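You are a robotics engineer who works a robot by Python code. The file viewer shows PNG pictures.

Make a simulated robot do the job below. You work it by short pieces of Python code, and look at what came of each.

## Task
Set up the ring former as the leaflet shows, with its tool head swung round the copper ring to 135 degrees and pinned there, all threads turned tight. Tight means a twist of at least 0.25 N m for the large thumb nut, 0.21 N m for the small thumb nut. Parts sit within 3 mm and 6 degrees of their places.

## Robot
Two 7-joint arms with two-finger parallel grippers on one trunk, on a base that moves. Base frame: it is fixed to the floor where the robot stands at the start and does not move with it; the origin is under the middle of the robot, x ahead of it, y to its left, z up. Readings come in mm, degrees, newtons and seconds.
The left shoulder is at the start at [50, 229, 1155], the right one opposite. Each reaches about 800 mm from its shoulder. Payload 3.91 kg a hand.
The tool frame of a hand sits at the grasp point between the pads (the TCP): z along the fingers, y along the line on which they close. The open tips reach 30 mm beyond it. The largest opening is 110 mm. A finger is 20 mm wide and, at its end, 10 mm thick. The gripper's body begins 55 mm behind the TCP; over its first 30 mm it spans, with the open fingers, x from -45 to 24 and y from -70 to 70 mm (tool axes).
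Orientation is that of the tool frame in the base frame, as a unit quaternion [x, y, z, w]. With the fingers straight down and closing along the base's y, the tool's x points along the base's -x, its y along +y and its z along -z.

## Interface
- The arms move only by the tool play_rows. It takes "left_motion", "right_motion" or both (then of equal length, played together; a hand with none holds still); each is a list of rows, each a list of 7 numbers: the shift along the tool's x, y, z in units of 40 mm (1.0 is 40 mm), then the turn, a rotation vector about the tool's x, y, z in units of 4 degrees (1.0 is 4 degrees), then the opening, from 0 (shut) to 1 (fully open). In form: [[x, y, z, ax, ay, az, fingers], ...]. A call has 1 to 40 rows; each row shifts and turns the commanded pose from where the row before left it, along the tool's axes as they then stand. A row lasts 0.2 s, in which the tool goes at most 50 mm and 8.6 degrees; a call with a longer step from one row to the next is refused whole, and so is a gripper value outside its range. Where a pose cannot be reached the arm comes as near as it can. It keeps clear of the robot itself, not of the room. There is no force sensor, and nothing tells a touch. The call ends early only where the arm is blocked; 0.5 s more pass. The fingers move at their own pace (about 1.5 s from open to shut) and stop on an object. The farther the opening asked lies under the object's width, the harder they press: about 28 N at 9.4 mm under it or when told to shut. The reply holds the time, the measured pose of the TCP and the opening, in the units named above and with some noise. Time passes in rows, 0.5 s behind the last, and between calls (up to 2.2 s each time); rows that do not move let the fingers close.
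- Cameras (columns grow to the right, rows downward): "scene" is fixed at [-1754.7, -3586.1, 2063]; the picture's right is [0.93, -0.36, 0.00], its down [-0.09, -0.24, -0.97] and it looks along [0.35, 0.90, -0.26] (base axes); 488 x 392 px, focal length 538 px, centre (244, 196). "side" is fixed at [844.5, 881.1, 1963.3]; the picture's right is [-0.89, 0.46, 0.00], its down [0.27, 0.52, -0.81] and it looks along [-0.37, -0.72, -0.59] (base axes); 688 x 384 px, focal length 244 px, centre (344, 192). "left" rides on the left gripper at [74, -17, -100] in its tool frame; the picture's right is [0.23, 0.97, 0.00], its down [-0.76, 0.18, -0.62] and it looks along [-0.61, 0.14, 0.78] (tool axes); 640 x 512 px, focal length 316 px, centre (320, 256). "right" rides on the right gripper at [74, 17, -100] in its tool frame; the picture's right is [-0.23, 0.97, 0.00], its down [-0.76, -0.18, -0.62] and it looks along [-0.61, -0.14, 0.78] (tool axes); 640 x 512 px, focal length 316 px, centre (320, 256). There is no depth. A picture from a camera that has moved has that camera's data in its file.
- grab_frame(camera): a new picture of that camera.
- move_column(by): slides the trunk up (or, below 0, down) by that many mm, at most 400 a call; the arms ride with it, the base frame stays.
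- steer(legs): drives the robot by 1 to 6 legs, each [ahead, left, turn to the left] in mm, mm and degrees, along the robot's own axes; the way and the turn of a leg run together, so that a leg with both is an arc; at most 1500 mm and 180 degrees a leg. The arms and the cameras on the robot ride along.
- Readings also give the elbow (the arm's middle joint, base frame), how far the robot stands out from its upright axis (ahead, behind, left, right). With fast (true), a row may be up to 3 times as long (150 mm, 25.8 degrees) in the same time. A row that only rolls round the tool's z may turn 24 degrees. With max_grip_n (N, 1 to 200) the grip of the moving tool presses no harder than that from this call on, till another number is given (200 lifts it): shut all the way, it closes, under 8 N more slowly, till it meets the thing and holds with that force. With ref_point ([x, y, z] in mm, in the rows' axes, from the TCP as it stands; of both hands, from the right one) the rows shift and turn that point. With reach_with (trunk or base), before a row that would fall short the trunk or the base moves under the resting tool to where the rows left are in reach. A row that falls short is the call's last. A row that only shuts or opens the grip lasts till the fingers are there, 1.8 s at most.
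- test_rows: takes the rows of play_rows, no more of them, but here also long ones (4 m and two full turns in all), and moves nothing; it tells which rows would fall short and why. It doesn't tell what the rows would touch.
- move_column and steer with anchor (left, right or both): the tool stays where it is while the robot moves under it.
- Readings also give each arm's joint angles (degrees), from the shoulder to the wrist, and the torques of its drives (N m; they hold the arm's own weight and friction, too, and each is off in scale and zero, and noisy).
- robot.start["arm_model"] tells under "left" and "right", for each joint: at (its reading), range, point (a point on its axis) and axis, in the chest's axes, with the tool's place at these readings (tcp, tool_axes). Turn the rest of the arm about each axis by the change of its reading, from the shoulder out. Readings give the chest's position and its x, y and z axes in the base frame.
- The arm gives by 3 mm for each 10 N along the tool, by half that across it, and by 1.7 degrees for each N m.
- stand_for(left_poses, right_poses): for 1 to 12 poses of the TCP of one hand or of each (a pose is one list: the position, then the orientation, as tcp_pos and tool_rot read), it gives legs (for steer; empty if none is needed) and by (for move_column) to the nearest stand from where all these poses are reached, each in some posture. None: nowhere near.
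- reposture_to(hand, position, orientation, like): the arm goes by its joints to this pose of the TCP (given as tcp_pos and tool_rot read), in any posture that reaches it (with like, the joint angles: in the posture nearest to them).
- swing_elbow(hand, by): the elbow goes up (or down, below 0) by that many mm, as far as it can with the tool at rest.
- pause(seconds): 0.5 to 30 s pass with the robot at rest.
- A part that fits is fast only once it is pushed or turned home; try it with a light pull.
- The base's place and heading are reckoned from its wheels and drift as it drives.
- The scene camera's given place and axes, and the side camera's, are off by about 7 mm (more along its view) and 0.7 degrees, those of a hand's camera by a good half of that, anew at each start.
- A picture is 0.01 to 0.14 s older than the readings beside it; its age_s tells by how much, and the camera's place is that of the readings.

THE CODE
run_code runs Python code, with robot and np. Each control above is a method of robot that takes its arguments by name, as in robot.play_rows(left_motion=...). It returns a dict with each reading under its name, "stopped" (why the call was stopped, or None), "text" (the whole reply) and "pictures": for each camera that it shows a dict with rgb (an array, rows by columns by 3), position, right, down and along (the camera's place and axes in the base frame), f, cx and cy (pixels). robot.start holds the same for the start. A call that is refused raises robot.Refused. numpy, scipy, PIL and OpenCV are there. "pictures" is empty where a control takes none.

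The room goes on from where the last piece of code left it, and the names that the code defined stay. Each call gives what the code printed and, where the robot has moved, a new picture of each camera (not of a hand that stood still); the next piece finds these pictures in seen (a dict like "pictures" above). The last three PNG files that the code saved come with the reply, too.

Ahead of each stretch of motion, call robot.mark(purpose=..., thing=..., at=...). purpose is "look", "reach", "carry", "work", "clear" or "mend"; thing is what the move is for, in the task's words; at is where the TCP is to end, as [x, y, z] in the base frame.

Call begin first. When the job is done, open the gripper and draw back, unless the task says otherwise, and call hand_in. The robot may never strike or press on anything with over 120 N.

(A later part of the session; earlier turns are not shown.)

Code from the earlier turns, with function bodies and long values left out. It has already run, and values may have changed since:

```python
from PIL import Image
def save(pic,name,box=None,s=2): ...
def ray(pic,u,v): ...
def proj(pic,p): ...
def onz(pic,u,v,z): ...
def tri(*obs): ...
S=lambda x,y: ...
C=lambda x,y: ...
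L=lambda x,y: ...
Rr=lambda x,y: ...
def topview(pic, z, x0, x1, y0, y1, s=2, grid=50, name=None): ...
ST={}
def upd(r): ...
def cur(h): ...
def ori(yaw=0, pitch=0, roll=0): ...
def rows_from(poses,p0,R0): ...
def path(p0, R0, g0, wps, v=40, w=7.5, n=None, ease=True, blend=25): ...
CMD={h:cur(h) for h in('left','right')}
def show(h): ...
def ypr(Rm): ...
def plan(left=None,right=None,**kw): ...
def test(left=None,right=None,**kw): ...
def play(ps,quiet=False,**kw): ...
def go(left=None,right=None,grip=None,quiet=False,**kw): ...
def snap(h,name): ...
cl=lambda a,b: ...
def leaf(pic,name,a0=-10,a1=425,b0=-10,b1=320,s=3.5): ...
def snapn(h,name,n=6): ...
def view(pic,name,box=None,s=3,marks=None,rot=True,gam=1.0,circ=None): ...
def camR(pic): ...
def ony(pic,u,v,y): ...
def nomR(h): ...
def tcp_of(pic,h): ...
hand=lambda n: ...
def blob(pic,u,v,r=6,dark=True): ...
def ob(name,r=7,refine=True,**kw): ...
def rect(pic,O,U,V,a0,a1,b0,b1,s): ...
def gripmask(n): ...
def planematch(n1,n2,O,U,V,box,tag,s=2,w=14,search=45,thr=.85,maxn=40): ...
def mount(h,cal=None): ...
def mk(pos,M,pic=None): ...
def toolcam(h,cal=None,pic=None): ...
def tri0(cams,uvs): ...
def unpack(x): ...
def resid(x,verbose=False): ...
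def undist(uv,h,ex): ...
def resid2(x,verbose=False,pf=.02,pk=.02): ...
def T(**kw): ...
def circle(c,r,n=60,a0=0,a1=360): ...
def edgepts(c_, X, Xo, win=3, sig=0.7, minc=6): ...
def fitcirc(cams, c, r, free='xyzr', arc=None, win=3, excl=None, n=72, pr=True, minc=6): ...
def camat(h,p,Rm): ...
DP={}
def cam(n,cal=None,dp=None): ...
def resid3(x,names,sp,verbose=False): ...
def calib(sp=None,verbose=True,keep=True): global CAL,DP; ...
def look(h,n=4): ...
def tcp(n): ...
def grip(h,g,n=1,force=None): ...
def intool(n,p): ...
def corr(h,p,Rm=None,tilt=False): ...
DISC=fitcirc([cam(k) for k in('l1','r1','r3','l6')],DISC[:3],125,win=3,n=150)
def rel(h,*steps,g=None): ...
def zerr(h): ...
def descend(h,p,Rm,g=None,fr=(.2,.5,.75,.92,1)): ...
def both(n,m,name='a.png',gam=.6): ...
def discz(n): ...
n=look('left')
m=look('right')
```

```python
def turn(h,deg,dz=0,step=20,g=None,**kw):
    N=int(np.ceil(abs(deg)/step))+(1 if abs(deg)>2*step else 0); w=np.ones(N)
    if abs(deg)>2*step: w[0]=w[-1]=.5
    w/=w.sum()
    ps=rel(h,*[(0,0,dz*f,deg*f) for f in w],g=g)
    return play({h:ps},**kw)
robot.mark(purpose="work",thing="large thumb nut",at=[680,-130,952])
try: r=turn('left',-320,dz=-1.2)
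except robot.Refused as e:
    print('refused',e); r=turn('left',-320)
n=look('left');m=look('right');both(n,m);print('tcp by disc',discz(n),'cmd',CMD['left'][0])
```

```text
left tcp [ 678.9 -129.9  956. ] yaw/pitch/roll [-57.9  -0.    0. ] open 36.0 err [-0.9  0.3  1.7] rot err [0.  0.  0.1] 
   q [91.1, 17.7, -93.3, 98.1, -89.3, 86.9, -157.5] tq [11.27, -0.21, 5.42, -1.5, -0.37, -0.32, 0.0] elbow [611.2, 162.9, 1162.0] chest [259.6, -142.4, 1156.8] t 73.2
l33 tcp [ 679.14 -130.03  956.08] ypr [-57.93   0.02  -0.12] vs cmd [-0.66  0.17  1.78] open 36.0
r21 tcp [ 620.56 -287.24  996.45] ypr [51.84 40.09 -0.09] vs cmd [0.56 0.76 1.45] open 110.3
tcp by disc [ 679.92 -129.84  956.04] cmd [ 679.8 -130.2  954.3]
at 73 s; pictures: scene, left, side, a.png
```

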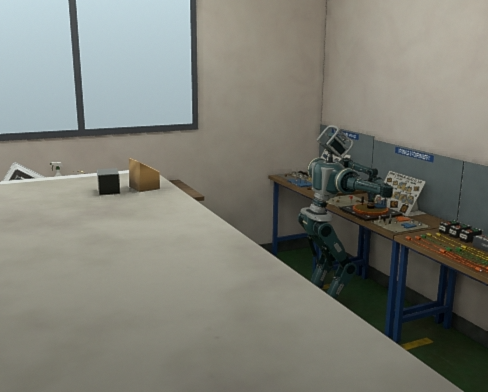

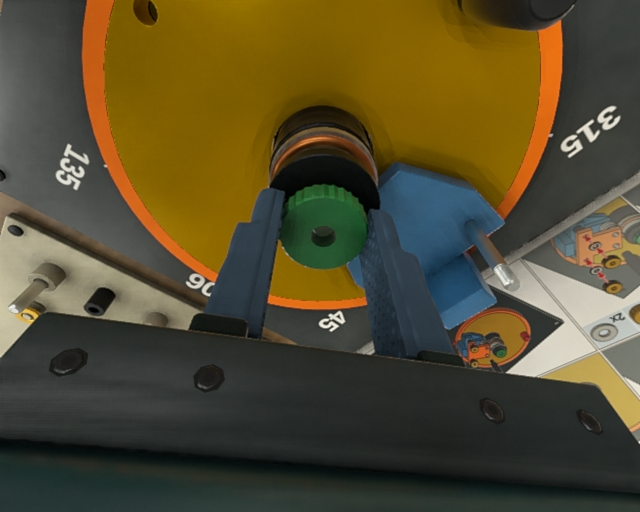

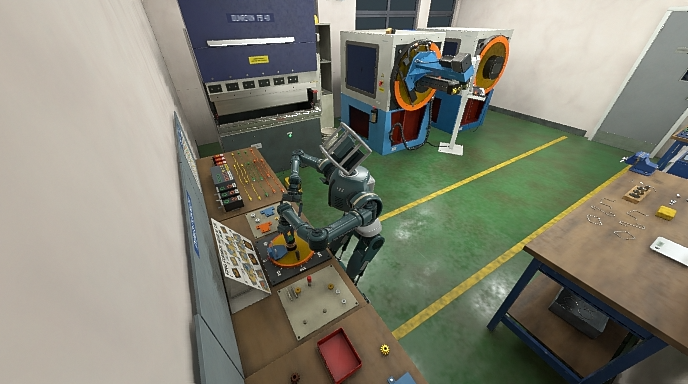

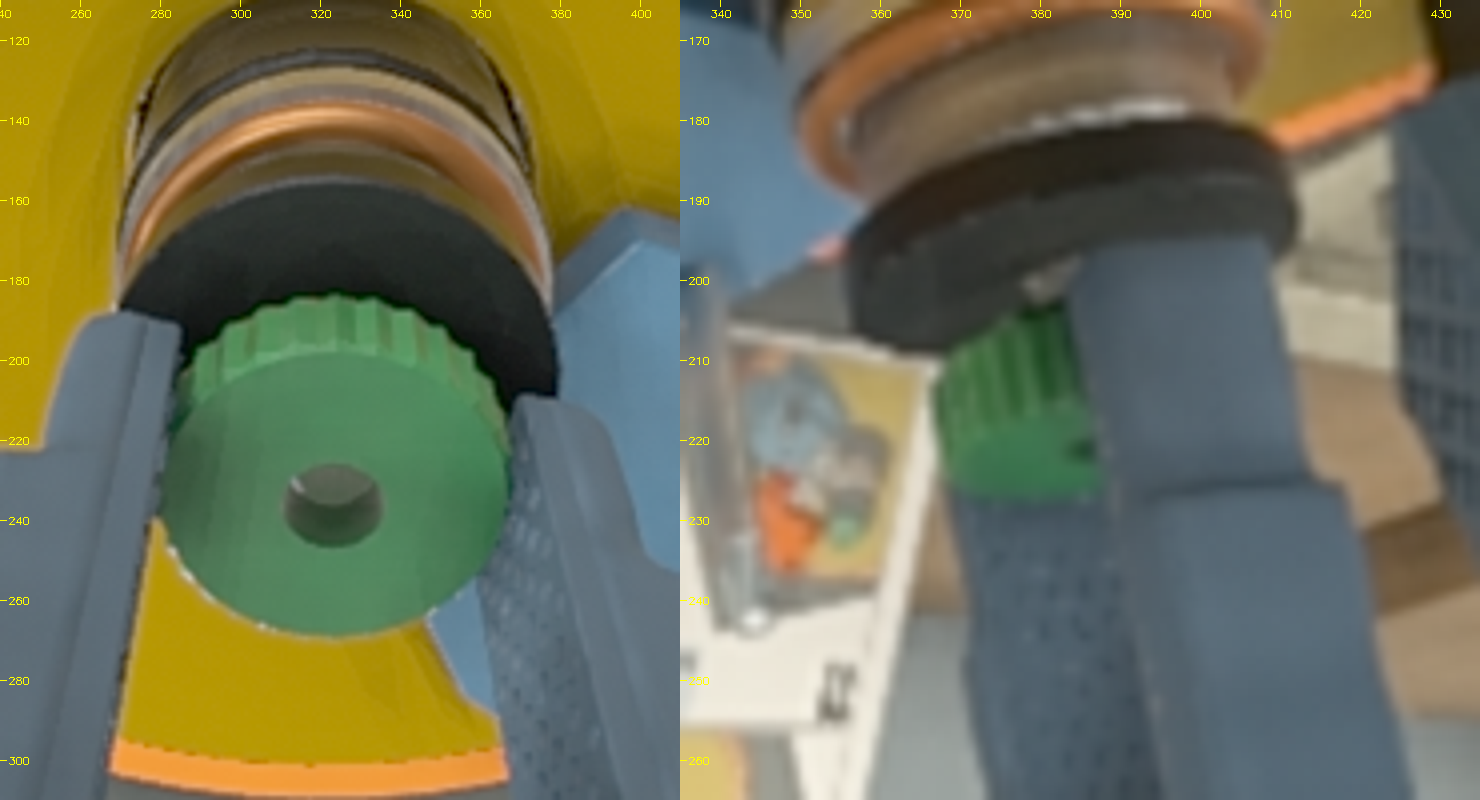

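```python
def rewind(h,deg,g,z=None):
    dz=0 if z is None else z-CMD[h][0][2]
    r=play({h:[(CMD[h][0],CMD[h][1],g)]},quiet=True)
    return turn(h,deg,dz=dz,step=23,g=g,quiet=True)
def j7(h): return ST[h+'_joint angles'][6],ST[h+'_joint torques'][6]
z=956.0
for k in range(2):
    rewind('left',min(326,165-j7('left')[0]),.43,z=z); print('wound',j7('left'))
    r=grip('left',0)
    r=turn('left',-326,dz=-1.4,step=23)
    n=look('left'); q=discz(n); z=q[2]; print('tcp by disc',q,'cmd',CMD['left'][0],j7('left'))
    if abs(j7('left')[1])>.15: break
m=look('right');both(n,m)
```

```text
wound (164.8, 0.06)
left tcp [ 681.6 -129.7  955.2] yaw/pitch/roll [-95.27   0.17  -0.15] open 36.5 err [ 1.8  0.5 -0.8] rot err [-0.15  0.17  0.23] 
   q [95.1, 17.6, -97.0, 98.3, -85.8, 83.7, 164.8] tq [13.39, 0.26, 7.18, -1.62, -0.01, 0.17, 0.03] elbow [611.9, 164.6, 1172.2] chest [258.5, -142.2, 1150.9] t 77.8
left tcp [ 679.3 -129.7  953.5] yaw/pitch/roll [-61.75   0.06  -0.1 ] open 36.5 err [-0.5  0.5 -1.1] rot err [-0.1   0.06 -0.25] 
   q [92.3, 17.7, -94.0, 98.3, -88.2, 86.4, -161.3] tq [13.6, -0.17, 6.72, -2.0, -0.39, -0.17, -0.02] elbow [609.7, 162.6, 1158.7] chest [257.2, -141.6, 1151.3] t 81.5
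l34 tcp [ 679.58 -130.13  953.45] ypr [-61.68   0.08  -0.08] vs cmd [-0.22  0.07 -1.15] open 36.5
tcp by disc [ 679.8  -130.01  953.5 ] cmd [ 679.8 -130.2  954.6] (-161.3, -0.02)
wound (164.8, 0.04)
left tcp [ 679.3 -130.3  952.6] yaw/pitch/roll [-95.59   0.18  -0.32] open 37.0 err [-0.5 -0.1 -0.9] rot err [-0.15  0.33 -0.09] 
   q [96.0, 17.2, -98.7, 97.9, -84.9, 82.4, 164.4] tq [13.55, -0.01, 6.9, -2.37, -0.3, -0.05, -0.02] elbow [609.7, 157.9, 1181.8] chest [259.8, -141.1, 1151.5] t 86.2
left tcp [ 680.5 -129.2  951.3] yaw/pitch/roll [-61.85   0.22  -0.14] open 37.0 err [ 0.7  1.  -0.8] rot err [-0.26  0.02 -0.35] 
   q [92.6, 17.7, -94.0, 98.2, -87.9, 86.4, -161.5] tq [13.66, 0.19, 7.09, -1.71, -0.48, -0.19, -0.03] elbow [609.0, 162.7, 1159.3] chest [258.5, -143.1, 1147.3] t 90.0
l35 tcp [ 680.47 -129.19  951.45] ypr [-61.79   0.09  -0.18] vs cmd [ 0.67  1.01 -0.66] open 37.0
tcp by disc [ 679.92 -130.14  950.94] cmd [ 679.8 -130.2  952.1] (-161.5, -0.03)
r22 tcp [ 620.86 -287.28  996.49] ypr [51.84 40.09 -0.09] vs cmd [0.86 0.72 1.49] open 110.3
at 90 s; pictures: scene, left, side, a.png
```

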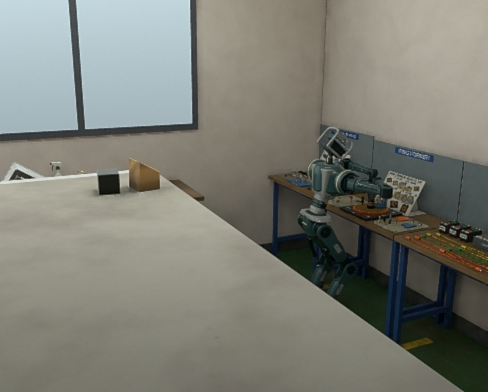

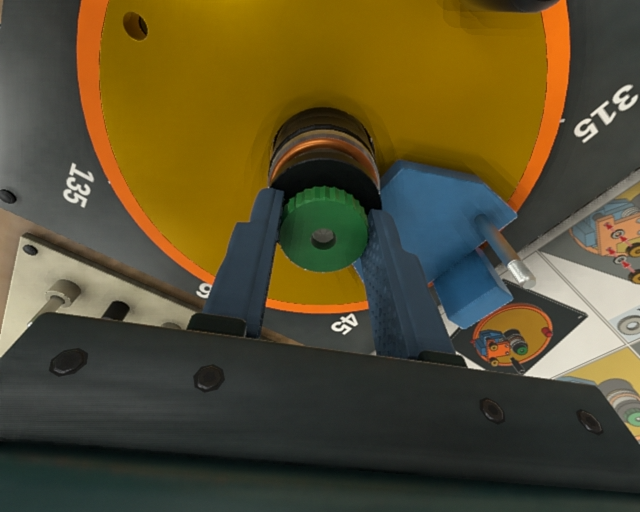

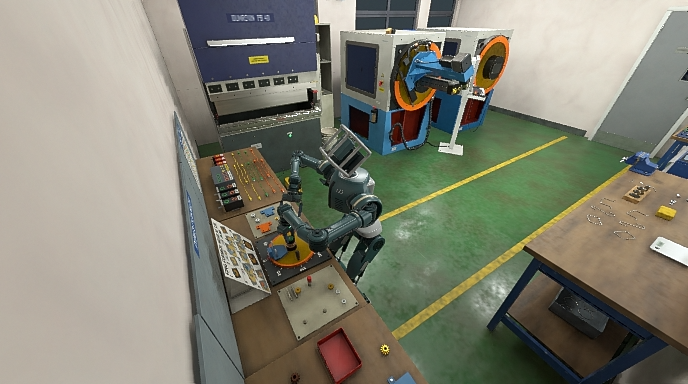

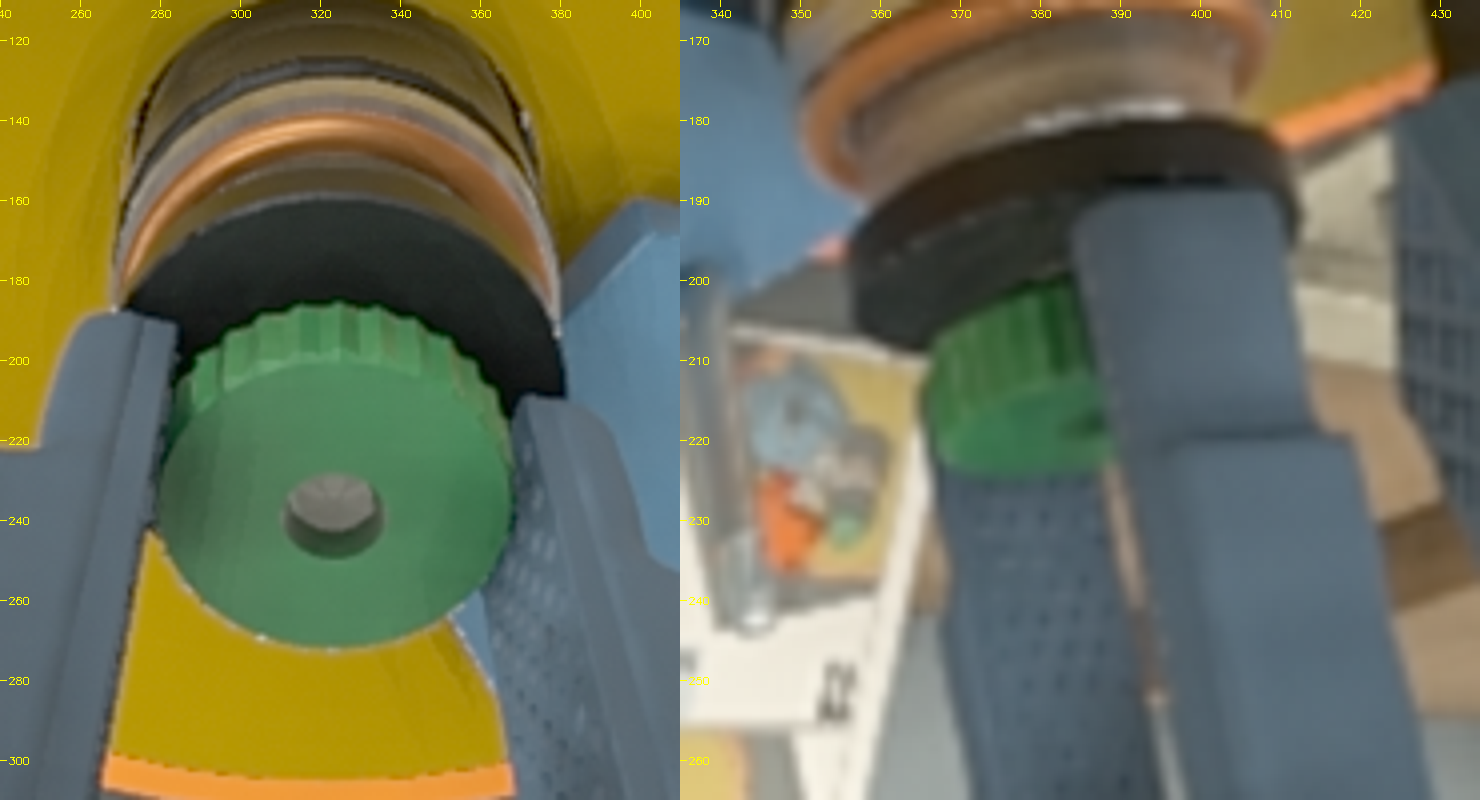

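```python
def nutz(n,r_=18.1,zg=None):
    # height of the nut's top from its outline, with the nut on the known axis
    q=discz(n); off=tcp(n)[0]-q
    x=fitcirc([cam(n)],np.r_[679.8+off[0],-130.2+off[1],zg+off[2]],r_,free='z',arc=(0,45),win=3,pr=False); return x[2]-off[2]
print([round(nutz(k,zg=z_),2) for k,z_ in(('l32',941.2),('l33',939.8),('l34',938.5),('l35',937.1))])
rewind('left',326,.43,z=954.3); print('wound',j7('left'))
r=grip('left',0,force=14)
for d in(-200,-126):
    r=turn('left',d,dz=d/360*1.5,step=21)
    n=look('left'); print('tcp by disc',discz(n),'nut top',nutz(n,zg=936),j7('left'))
    if abs(j7('left')[1])>.15: break
m=look('right');both(n,m)
```

```text
[np.float64(941.34), np.float64(939.75), np.float64(938.55), np.float64(936.91)]
wound (165.0, -0.04)
left tcp [ 678.9 -132.1  952.6] yaw/pitch/roll [-95.59  -0.     0.  ] open 37.1 err [-0.9 -1.9 -1.7] rot err [-0.   -0.   -0.09] 
   q [96.4, 17.0, -99.3, 98.1, -84.9, 81.8, 164.7] tq [13.83, 0.44, 6.94, -1.73, -0.37, -0.2, 0.11] elbow [608.7, 161.4, 1184.7] chest [259.7, -141.8, 1153.0] t 95.1
left tcp [ 680.  -129.5  952.9] yaw/pitch/roll [64.68  0.25 -0.03] open 37.1 err [ 0.2   0.7  -0.57] rot err [ 0.22 -0.13  0.18] 
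   q [92.5, 17.4, -95.1, 98.1, -88.3, 85.6, -34.9] tq [13.7, 0.42, 7.33, -1.7, -0.4, -0.15, -0.03] elbow [612.8, 161.6, 1168.0] chest [258.4, -142.3, 1153.8] t 97.7
l36 tcp [ 679.82 -129.2   952.65] ypr [64.75  0.26  0.1 ] vs cmd [ 0.02  1.   -0.82] open 37.1
tcp by disc [ 680.05 -130.15  951.54] nut top 935.9462062943353 (-34.9, -0.03)
left tcp [ 679.3 -129.8  951. ] yaw/pitch/roll [-61.59  -0.1   -0.06] open 37.1 err [-0.5   0.4  -1.94] rot err [ 0.06  0.1  -0.09] 
   q [90.9, 17.6, -93.3, 98.2, -89.6, 86.9, -161.1] tq [13.53, 0.07, 6.92, -0.99, -0.08, 0.23, -0.02] elbow [613.1, 161.8, 1155.9] chest [258.7, -142.5, 1153.8] t 99.4
l37 tcp [ 679.5  -130.15  950.85] ypr [-61.57  -0.05  -0.07] vs cmd [-0.3   0.05 -2.1 ] open 37.1
tcp by disc [ 680.45 -130.61  950.94] nut top 935.854074328848 (-161.1, -0.02)
r23 tcp [ 621.06 -287.43  996.35] ypr [51.82 40.09 -0.06] vs cmd [1.06 0.57 1.35] open 110.3
at 99 s; pictures: scene, side, a.png
```

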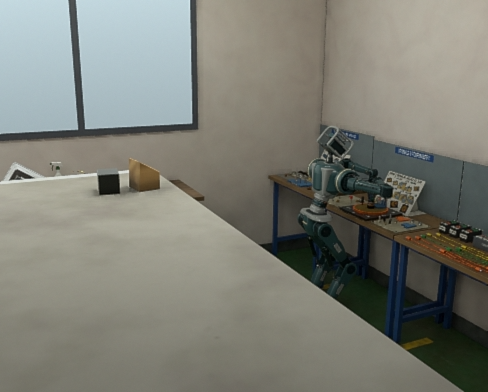

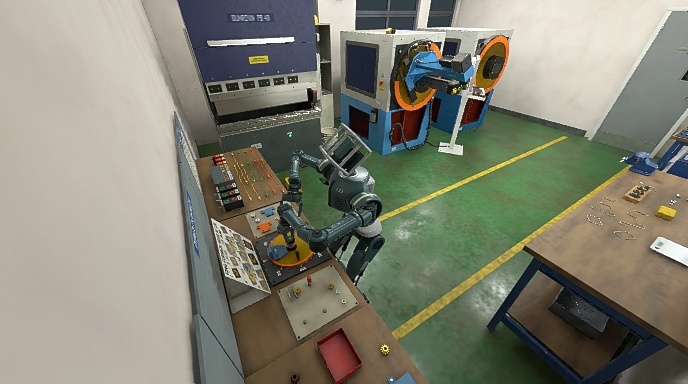

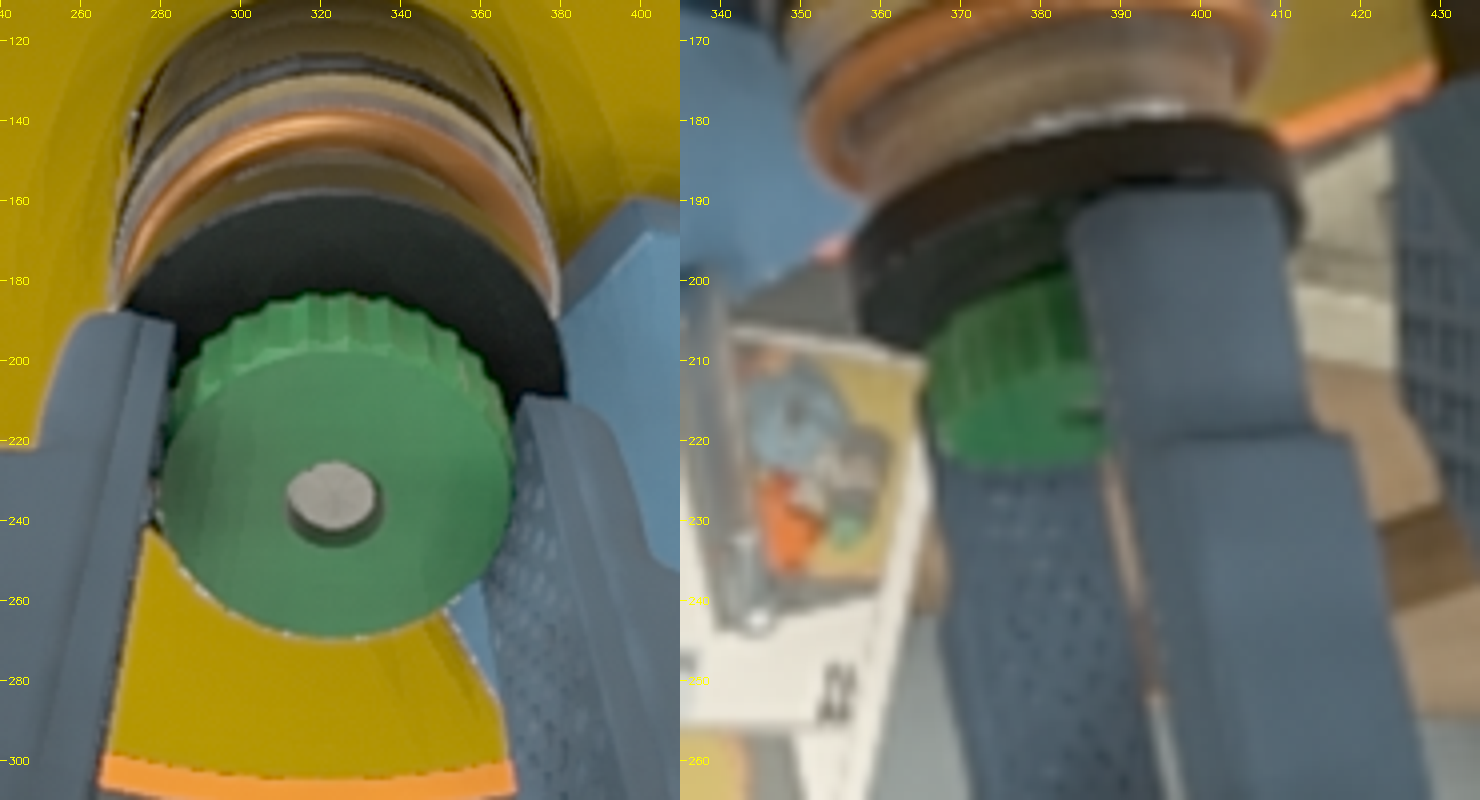

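```python
rewind('left',260,.43,z=954.5); print('wound',j7('left'))
r=grip('left',0,force=14)
for d in(-60,-40,-40,-40,-40,-40):
    r=turn('left',d,dz=d/360*1.5,step=20)
    n=look('left',2); print('nut top',nutz(n,zg=935.5),j7('left'))
    if abs(j7('left')[1])>.15: break
m=look('right');both(n,m)
```

```text
wound (98.9, 0.02)
left tcp [ 679.4 -130.1  951.4] yaw/pitch/roll [-161.47    0.21   -0.15] open 36.4 err [-0.4  0.1 -3.1] rot err [0.08 0.24 0.03] 
   q [95.2, 17.3, -97.3, 98.1, -85.7, 83.7, 98.6] tq [13.19, 0.0, 6.62, -1.04, 0.04, 0.15, 0.03] elbow [610.9, 160.3, 1175.8] chest [259.7, -141.9, 1149.7] t 103.8
left tcp [ 679.4 -130.5  951.1] yaw/pitch/roll [138.53   0.15  -0.07] open 36.3 err [-0.4  -0.3  -3.15] rot err [0.15 0.07 0.03] 
   q [94.2, 17.3, -96.4, 98.1, -86.7, 84.5, 39.0] tq [14.74, 0.54, 7.83, -1.38, 0.05, 0.15, 0.08] elbow [606.8, 161.9, 1171.1] chest [259.7, -142.8, 1150.9] t 105.4
l38 tcp [ 679.78 -129.97  951.12] ypr [138.65   0.2   -0.02] vs cmd [-0.02  0.23 -3.13] open 36.3
nut top 935.4364794801012 (39.0, 0.08)
left tcp [ 679.1 -130.6  951. ] yaw/pitch/roll [98.6   0.25  0.06] open 36.3 err [-0.7  -0.4  -3.08] rot err [0.24 0.1  0.1 ] 
   q [93.3, 17.4, -95.4, 98.2, -87.5, 85.3, -0.8] tq [16.35, 0.27, 8.52, -1.44, -0.1, 0.13, 0.07] elbow [610.9, 162.6, 1164.6] chest [259.8, -142.8, 1150.9] t 106.7
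l39 tcp [ 679.39 -129.83  951.14] ypr [98.69  0.21 -0.03] vs cmd [-0.41  0.37 -2.94] open 36.3
nut top 934.9914506236768 (-0.8, 0.07)
left tcp [ 679.  -130.3  950.9] yaw/pitch/roll [58.67  0.1  -0.06] open 36.3 err [-0.8  -0.1  -3.02] rot err [ 0.06 -0.1   0.17] 
   q [92.6, 17.6, -94.6, 98.3, -88.1, 86.0, -40.7] tq [15.8, 0.94, 8.37, -1.78, -0.34, 0.47, -0.15] elbow [607.8, 162.5, 1159.9] chest [259.7, -143.0, 1150.9] t 107.5
l40 tcp [ 679.52 -129.54  951.08] ypr [58.76  0.19  0.02] vs cmd [-0.28  0.66 -2.84] open 36.3
nut top 934.8779083433848 (-40.7, -0.15)
left tcp [ 679.9 -130.   951.7] yaw/pitch/roll [19.    0.13  0.09] open 37.2 err [ 0.1   0.2  -2.05] rot err [ 0.13 -0.09  0.5 ] 
   q [92.1, 17.5, -94.3, 98.1, -88.6, 86.1, -80.6] tq [15.67, -0.83, 8.92, -0.35, 0.12, -0.3, -0.27] elbow [610.4, 160.5, 1162.3] chest [259.2, -141.4, 1154.4] t 108.6
l41 tcp [ 680.74 -129.87  951.92] ypr [19.04  0.11  0.03] vs cmd [ 0.94  0.33 -1.83] open 37.2
nut top 934.8048813392147 (-80.6, -0.27)
r24 tcp [ 621.44 -287.09  995.71] ypr [51.8  39.92  0.07] vs cmd [1.44 0.91 0.71] open 110.3
at 109 s; pictures: scene, left, side, a.png
```

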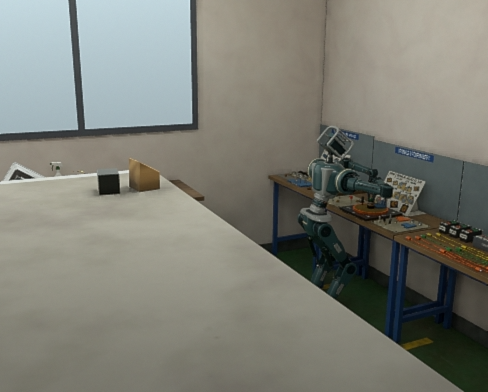

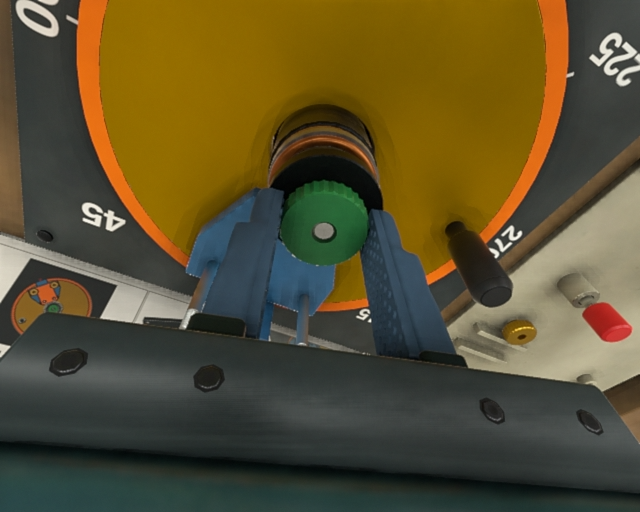

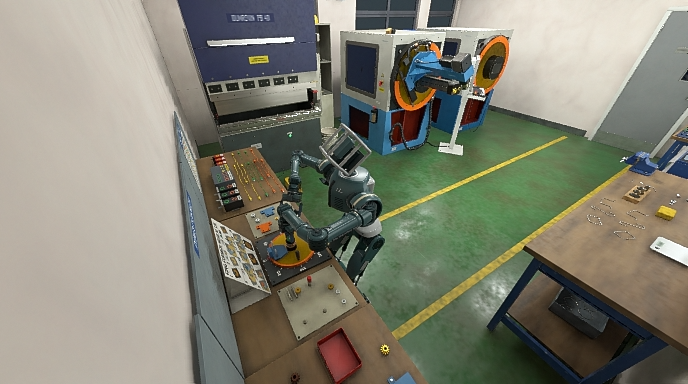

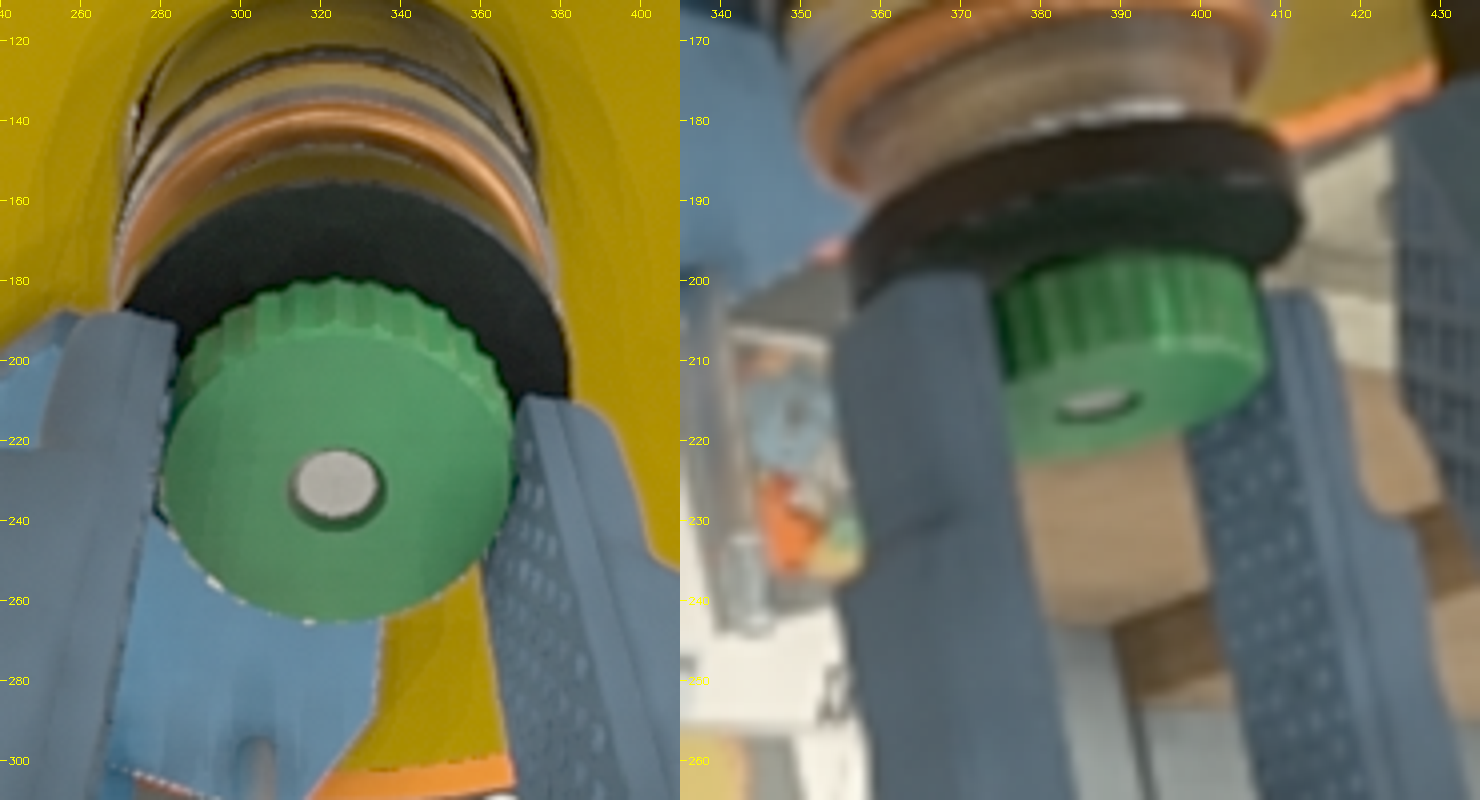

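```python
r=play({'left':rel('left',(0,0,-.8),(0,0,-.7),(0,0,0))},max_grip_n=25)
for d in(-8,-8,-8):
    r=turn('left',d,step=4)
    n=look('left',2); print(j7('left'))
    if j7('left')[1]<-.42: break
both(n,look('right'))
```

```text
left tcp [ 679.9 -129.9  951.7] yaw/pitch/roll [18.76  0.13  0.09] open 37.0 err [ 0.1   0.3  -0.55] rot err [ 0.13 -0.09  0.26] 
   q [92.1, 17.7, -94.3, 98.3, -88.7, 86.1, -80.7] tq [13.95, -0.83, 6.59, -0.45, 0.43, 0.43, -0.19] elbow [609.9, 157.1, 1163.7] chest [259.2, -141.8, 1154.5] t 109.3
left tcp [ 679.3 -130.1  951.8] yaw/pitch/roll [10.78  0.23 -0.02] open 37.0 err [-0.5   0.1  -0.45] rot err [ 0.02 -0.23  0.28] 
   q [91.9, 17.7, -94.2, 98.3, -88.8, 86.1, -88.7] tq [11.45, -0.78, 5.17, -0.59, 0.08, 0.18, -0.2] elbow [609.1, 159.8, 1161.4] chest [258.3, -141.8, 1153.5] t 110.7
l42 tcp [ 679.7  -130.47  952.15] ypr [10.84  0.18 -0.17] vs cmd [-0.1  -0.27 -0.1 ] open 37.0
(-88.7, -0.2)
left tcp [ 679.5 -130.2  951.3] yaw/pitch/roll [ 2.75 -0.    0.  ] open 36.4 err [-0.3   0.   -0.95] rot err [0.   0.   0.25] 
   q [91.8, 17.6, -94.1, 98.1, -88.8, 86.3, -96.8] tq [12.42, -0.11, 5.39, -0.26, 0.05, -0.07, -0.16] elbow [611.9, 160.3, 1164.1] chest [258.4, -141.8, 1153.4] t 111.5
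l43 tcp [ 679.98 -129.78  951.44] ypr [ 2.85  0.03 -0.  ] vs cmd [ 0.18  0.42 -0.81] open 36.4
(-96.8, -0.16)
left tcp [ 679.7 -130.2  951. ] yaw/pitch/roll [-4.01  0.11  0.  ] open 36.1 err [-0.1   0.   -1.25] rot err [-0.01 -0.11  1.49] 
   q [91.7, 17.6, -94.0, 98.1, -89.0, 86.3, -103.7] tq [11.49, -0.15, 5.79, -0.26, -0.08, -0.01, -0.58] elbow [611.9, 160.3, 1164.1] chest [258.3, -141.8, 1153.4] t 112.1
l44 tcp [ 680.61 -129.8   951.59] ypr [-4.09  0.13 -0.03] vs cmd [ 0.81  0.4  -0.66] open 36.1
(-103.7, -0.58)
r25 tcp [ 620.95 -287.35  995.95] ypr [51.82 39.96  0.03] vs cmd [0.95 0.65 0.95] open 110.3
at 112 s; pictures: scene, left, side, a.png
```

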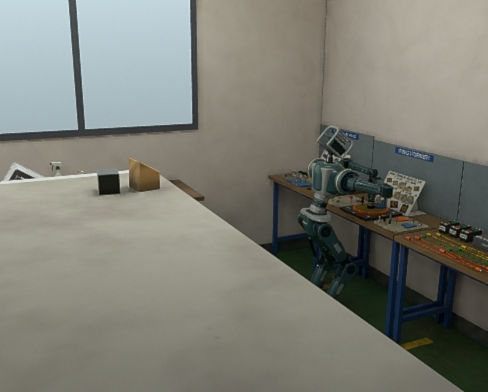

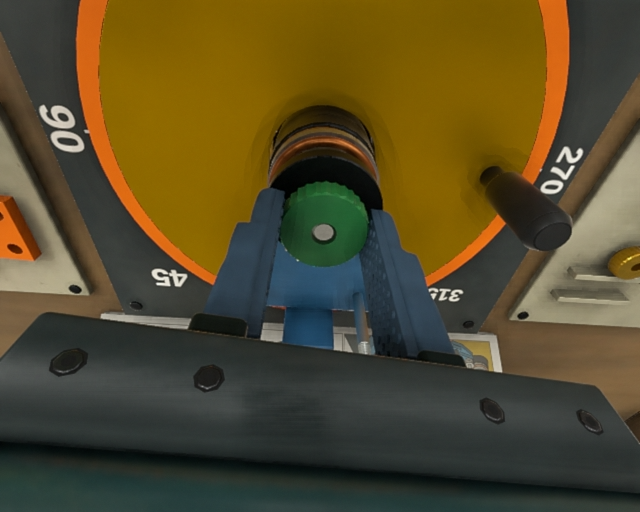

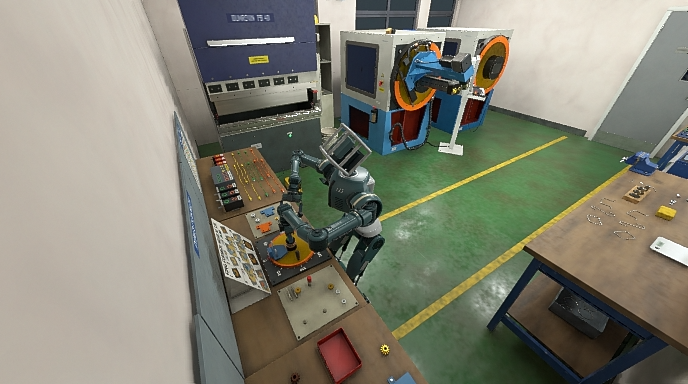

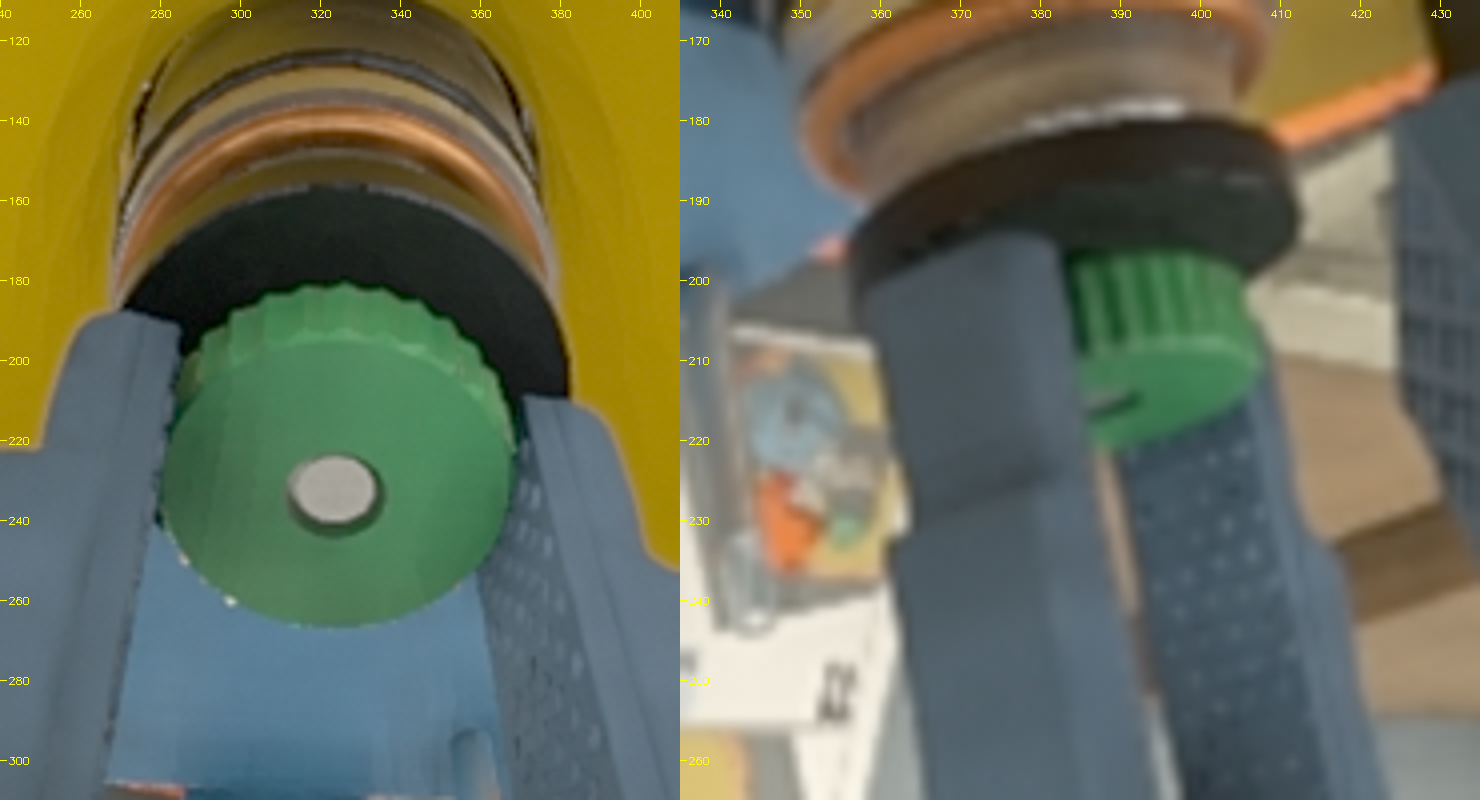

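```python
def relocate(n):
    # shift this picture's pose so that the disc lies at its known place
    DP.pop(n,None); d=fitcirc([cam(n)],[679.8,-130.3,858.2],124.8,free='xyz',n=150,pr=False); DP[n]=np.array([679.8,-130.3,858.2])-d[:3]; return DP[n]
for k in['l6','l7','l14','l20','l24','l26','l29','l30','l33','l35','l38','l39','l40','l41','l43','l44']: print(k,relocate(k),end='; ')
print()
print(T(l6=(546,157),l24=(553,157),l44=(552,237),l41=(497,293),l1=(266.8,121),r1=(557.8,135)))
H=fitcirc([cam(k) for k in('l6','l24','l44','l41','l14','l1')],[672,-23,923],8,arc=(0,70),win=4)
ho=[]
for k in('l29','l30','l35','l33'):
    x=fitcirc([cam(k)],[567.7,-137.7,858.2],5,free='xyr',arc=(180,110),win=4); ho.append(x)
ho=np.mean(ho,0);print('hole',np.hypot(*(ho[:2]-[679.8,-130.3])),np.degrees(np.arctan2(ho[1]+130.3,ho[0]-679.8)))
print('handle',np.hypot(*(H[:2]-[679.8,-130.3])),np.degrees(np.arctan2(H[1]+130.3,H[0]-679.8)))
view(cam('l44'),'a.png',(450,130,620,280),6,gam=.5,circ=[circle(H[:3],H[3],30),circle([*H[:2],858.2],6,30),circle([*H[:2],880],10,30),circle([*H[:2],915],10,30)])
view(cam('l30'),'b.png',(360,40,620,300),5,gam=.7)
topview(cam('l30'),838,500,860,-320,60,3,name='c.png');
```

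```text
l6 [-0.11  0.55 -0.26]; l7 [-0.31 -0.64 -0.8 ]; l14 [-0.2  -0.4   0.11]; l20 [0.02 0.28 0.07]; l24 [-0.09 -0.01 -0.4 ]; l26 [-0.31  0.39  0.05]; l29 [ 0.9  -0.93 -0.11]; l30 [ 0.58 -1.27 -0.26]; l33 [ 0.78  0.19 -0.04]; l35 [-0.55 -0.95 -0.51]; l38 [ 0.29 -0.59  0.78]; l39 [ 0.5  -0.99  0.64]; l40 [ 0.02 -0.9   0.59]; l41 [-0.14 -0.03  0.52]; l43 [ 0.23 -0.31  0.59]; l44 [-0.16 -0.35  0.19]; 
(array([672.44, -24.25, 923.73]), [[-1.9, -1.2], [0.6, -0.2], [0.7, -1.9], [-0.9, 3.1], [0.4, -0.2], [-0.1, 1.3]])
   circle [673.01 -24.4  924.38] d 16.42 n 158 in 128 mad 0.20
   circle [ 568.33 -137.85  858.2 ] d 10.64 n 44 in 42 mad 0.12
   circle [ 568.31 -137.63  858.2 ] d 10.57 n 44 in 44 mad 0.12
   circle [ 568.07 -137.39  858.2 ] d 10.96 n 44 in 44 mad 0.11
   circle [ 568.29 -137.2   858.2 ] d 10.69 n 32 in 31 mad 0.07
hole 111.78439116477311 -176.29760543160975
handle 106.11295706107798 93.66723542123358
at 112 s; pictures: a.png, b.png, c.png
```

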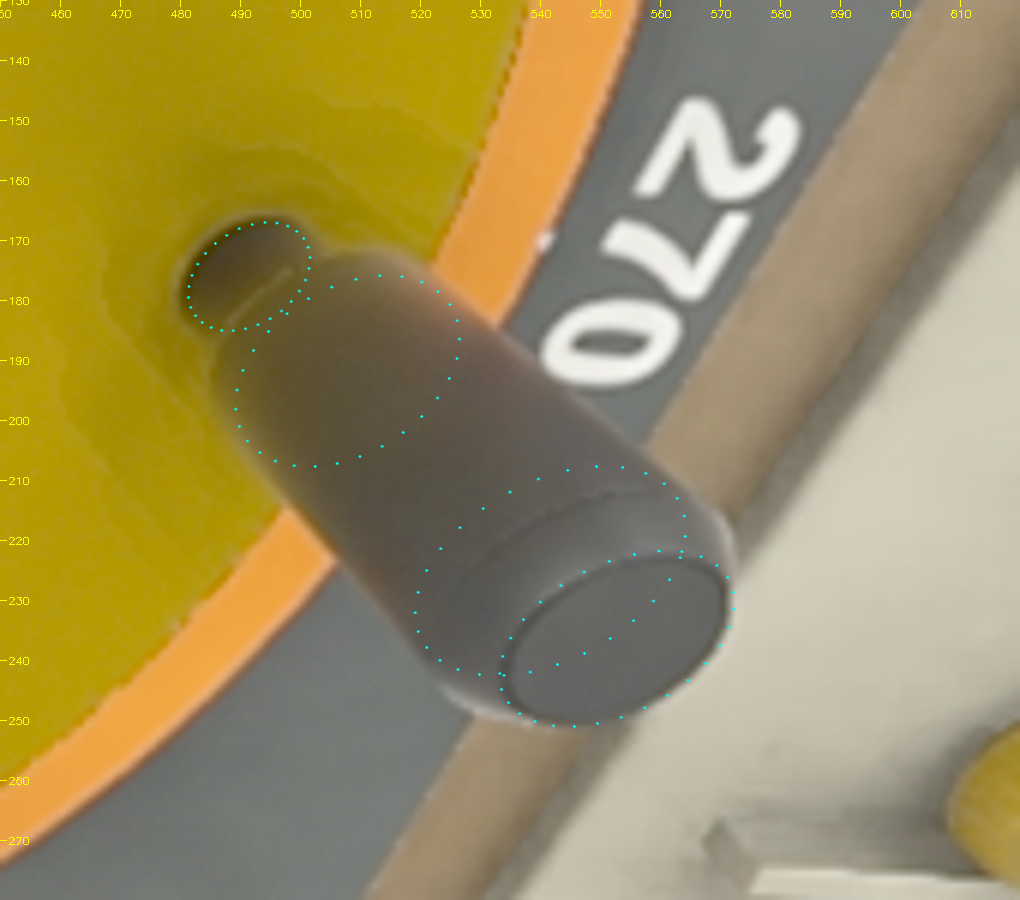

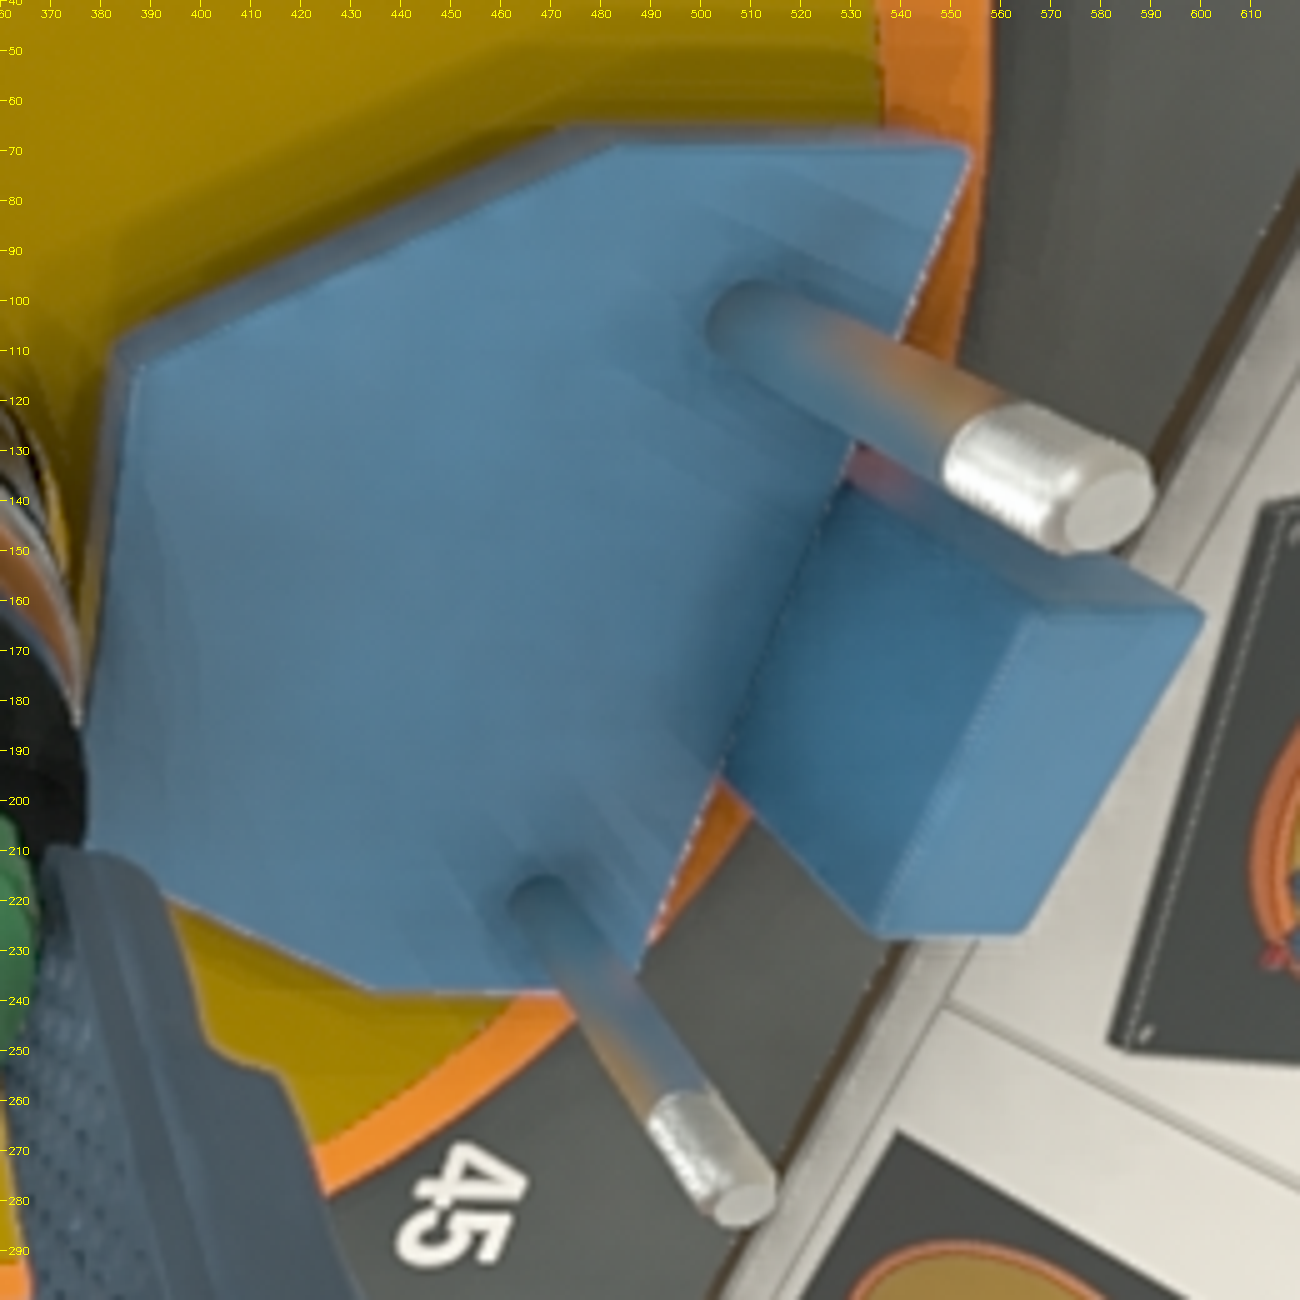

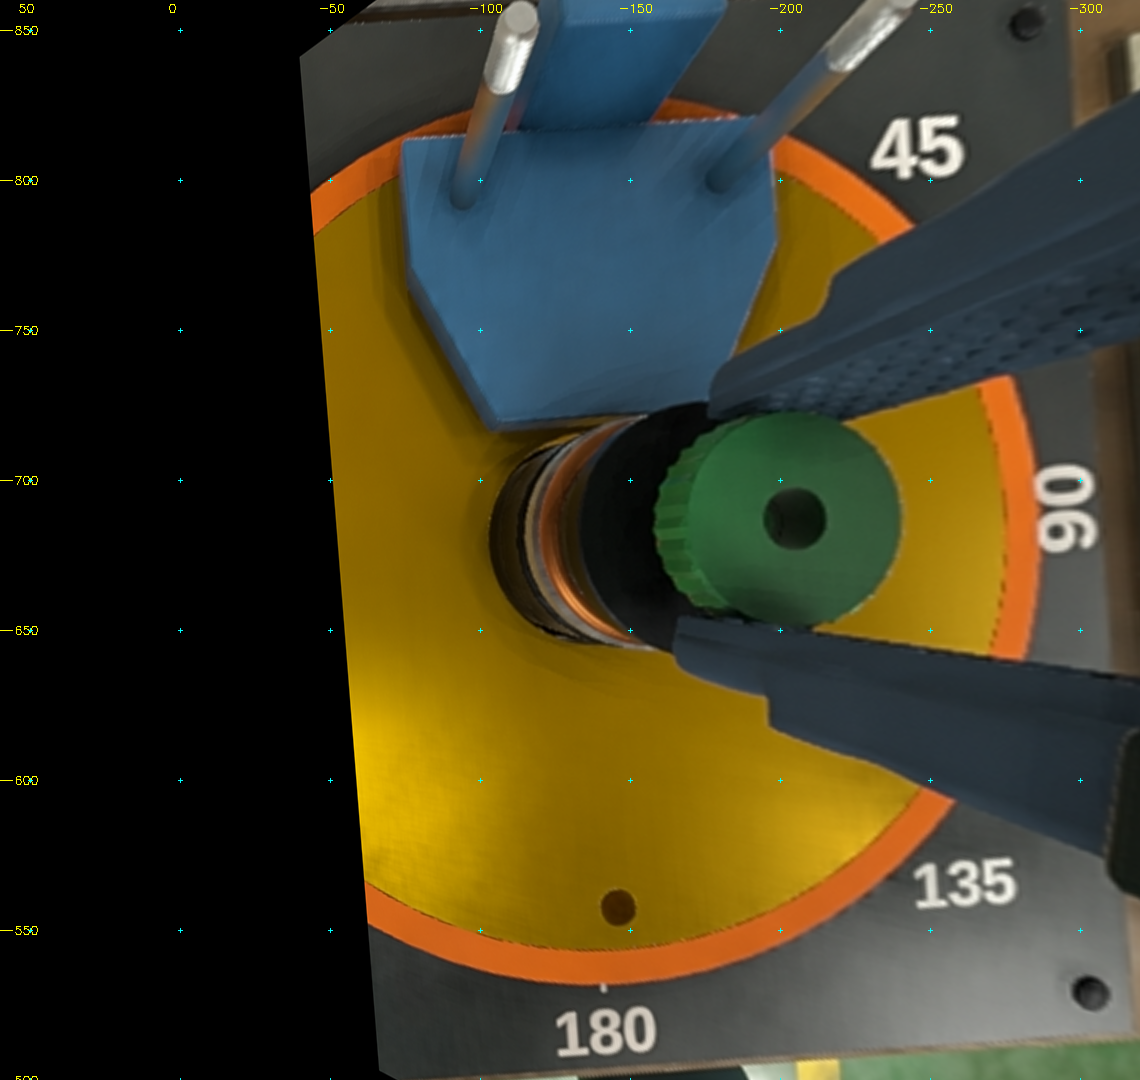

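```python
robot.mark(purpose="clear",thing="large thumb nut",at=[680,-130,972])
r=grip('left',.45,force=200)
CEN=np.array([679.8,-130.3]); A0=93.67; RH=106.1
hp=lambda a,z:np.r_[CEN+RH*np.array([np.cos(np.radians(a)),np.sin(np.radians(a))]),z]
robot.mark(purpose="reach",thing="handle of the tool head's disc",at=list(hp(A0,925)))
r=go(left=[([679.8,-130,974],ori(10),.45),([674,-50,975],ori(70),.42),(hp(A0,960),ori(A0),.42)],w=8.4)
n=look('left'); x=fitcirc([cam(n)],H[:3],8.2,free='xy',arc=(0,80),win=4); it=intool(n,x[:3]);print(it)
if np.hypot(*it[:2])<3:
    r=descend('left',hp(A0,925),ori(A0),fr=(.25,.6,.88,1))
    r=grip('left',0)
    n=look('left')
m=look('right')
view(cam(m),'a.png',(320,140,470,250),7,gam=.7);
```

```text
left tcp [ 678.4 -129.3  950.2] yaw/pitch/roll [-5.39 -0.    0.  ] open 49.2 err [-1.4   0.9  -2.05] rot err [0.   0.   0.11] 
   q [91.5, 17.7, -94.1, 98.3, -89.1, 86.1, -104.9] tq [13.13, 0.33, 6.8, -0.38, 0.07, 0.09, 0.05] elbow [609.8, 161.2, 1158.7] chest [258.6, -141.8, 1153.4] t 113.2
left tcp [673.  -24.  958.6] yaw/pitch/roll [93.56 -0.08  0.08] open 46.4 err [-0.01  0.42 -1.4 ] rot err [-0.08  0.08 -0.11] 
   q [94.6, 36.8, -96.6, 110.4, -87.8, 85.0, -13.1] tq [12.83, -0.14, 7.0, -0.86, 0.15, 0.19, 0.0] elbow [569.6, 253.9, 1173.0] chest [258.7, -141.9, 1153.5] t 116.3
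l45 tcp [672.77 -23.95 958.04] ypr [93.59 -0.19  0.11] vs cmd [-0.24  0.47 -1.96] open 46.4
   circle [671.71 -23.27 924.38] d 16.40 n 27 in 23 mad 0.27
[-0.85  0.96 33.66]
left tcp [673.  -24.5 921.8] yaw/pitch/roll [93.4  -0.08  0.08] open 46.4 err [-0.01 -0.08 -3.2 ] rot err [-0.08  0.08 -0.27] 
   q [91.0, 36.5, -98.8, 109.9, -92.0, 81.9, -13.0] tq [12.67, -0.34, 6.47, -0.57, 0.01, 0.04, 0.07] elbow [570.8, 253.7, 1153.2] chest [258.6, -141.8, 1153.5] t 117.4
left tcp [672.9 -24.8 923.3] yaw/pitch/roll [93.4  -0.08 -0.08] open 21.9 err [-0.11 -0.38 -1.7 ] rot err [-0.08 -0.08 -0.27] 
   q [91.0, 36.5, -98.8, 110.1, -92.0, 81.9, -12.9] tq [13.05, 0.42, 6.54, -1.08, -0.33, -0.05, 0.06] elbow [570.8, 253.7, 1153.2] chest [258.4, -141.9, 1153.5] t 118.4
l46 tcp [672.31 -24.26 922.83] ypr [93.49 -0.09  0.12] vs cmd [-0.7   0.16 -2.17] open 21.9
r26 tcp [ 620.95 -287.39  995.94] ypr [51.81 39.95  0.04] vs cmd [0.95 0.61 0.94] open 110.3
at 118 s; pictures: scene, left, side, a.png
```

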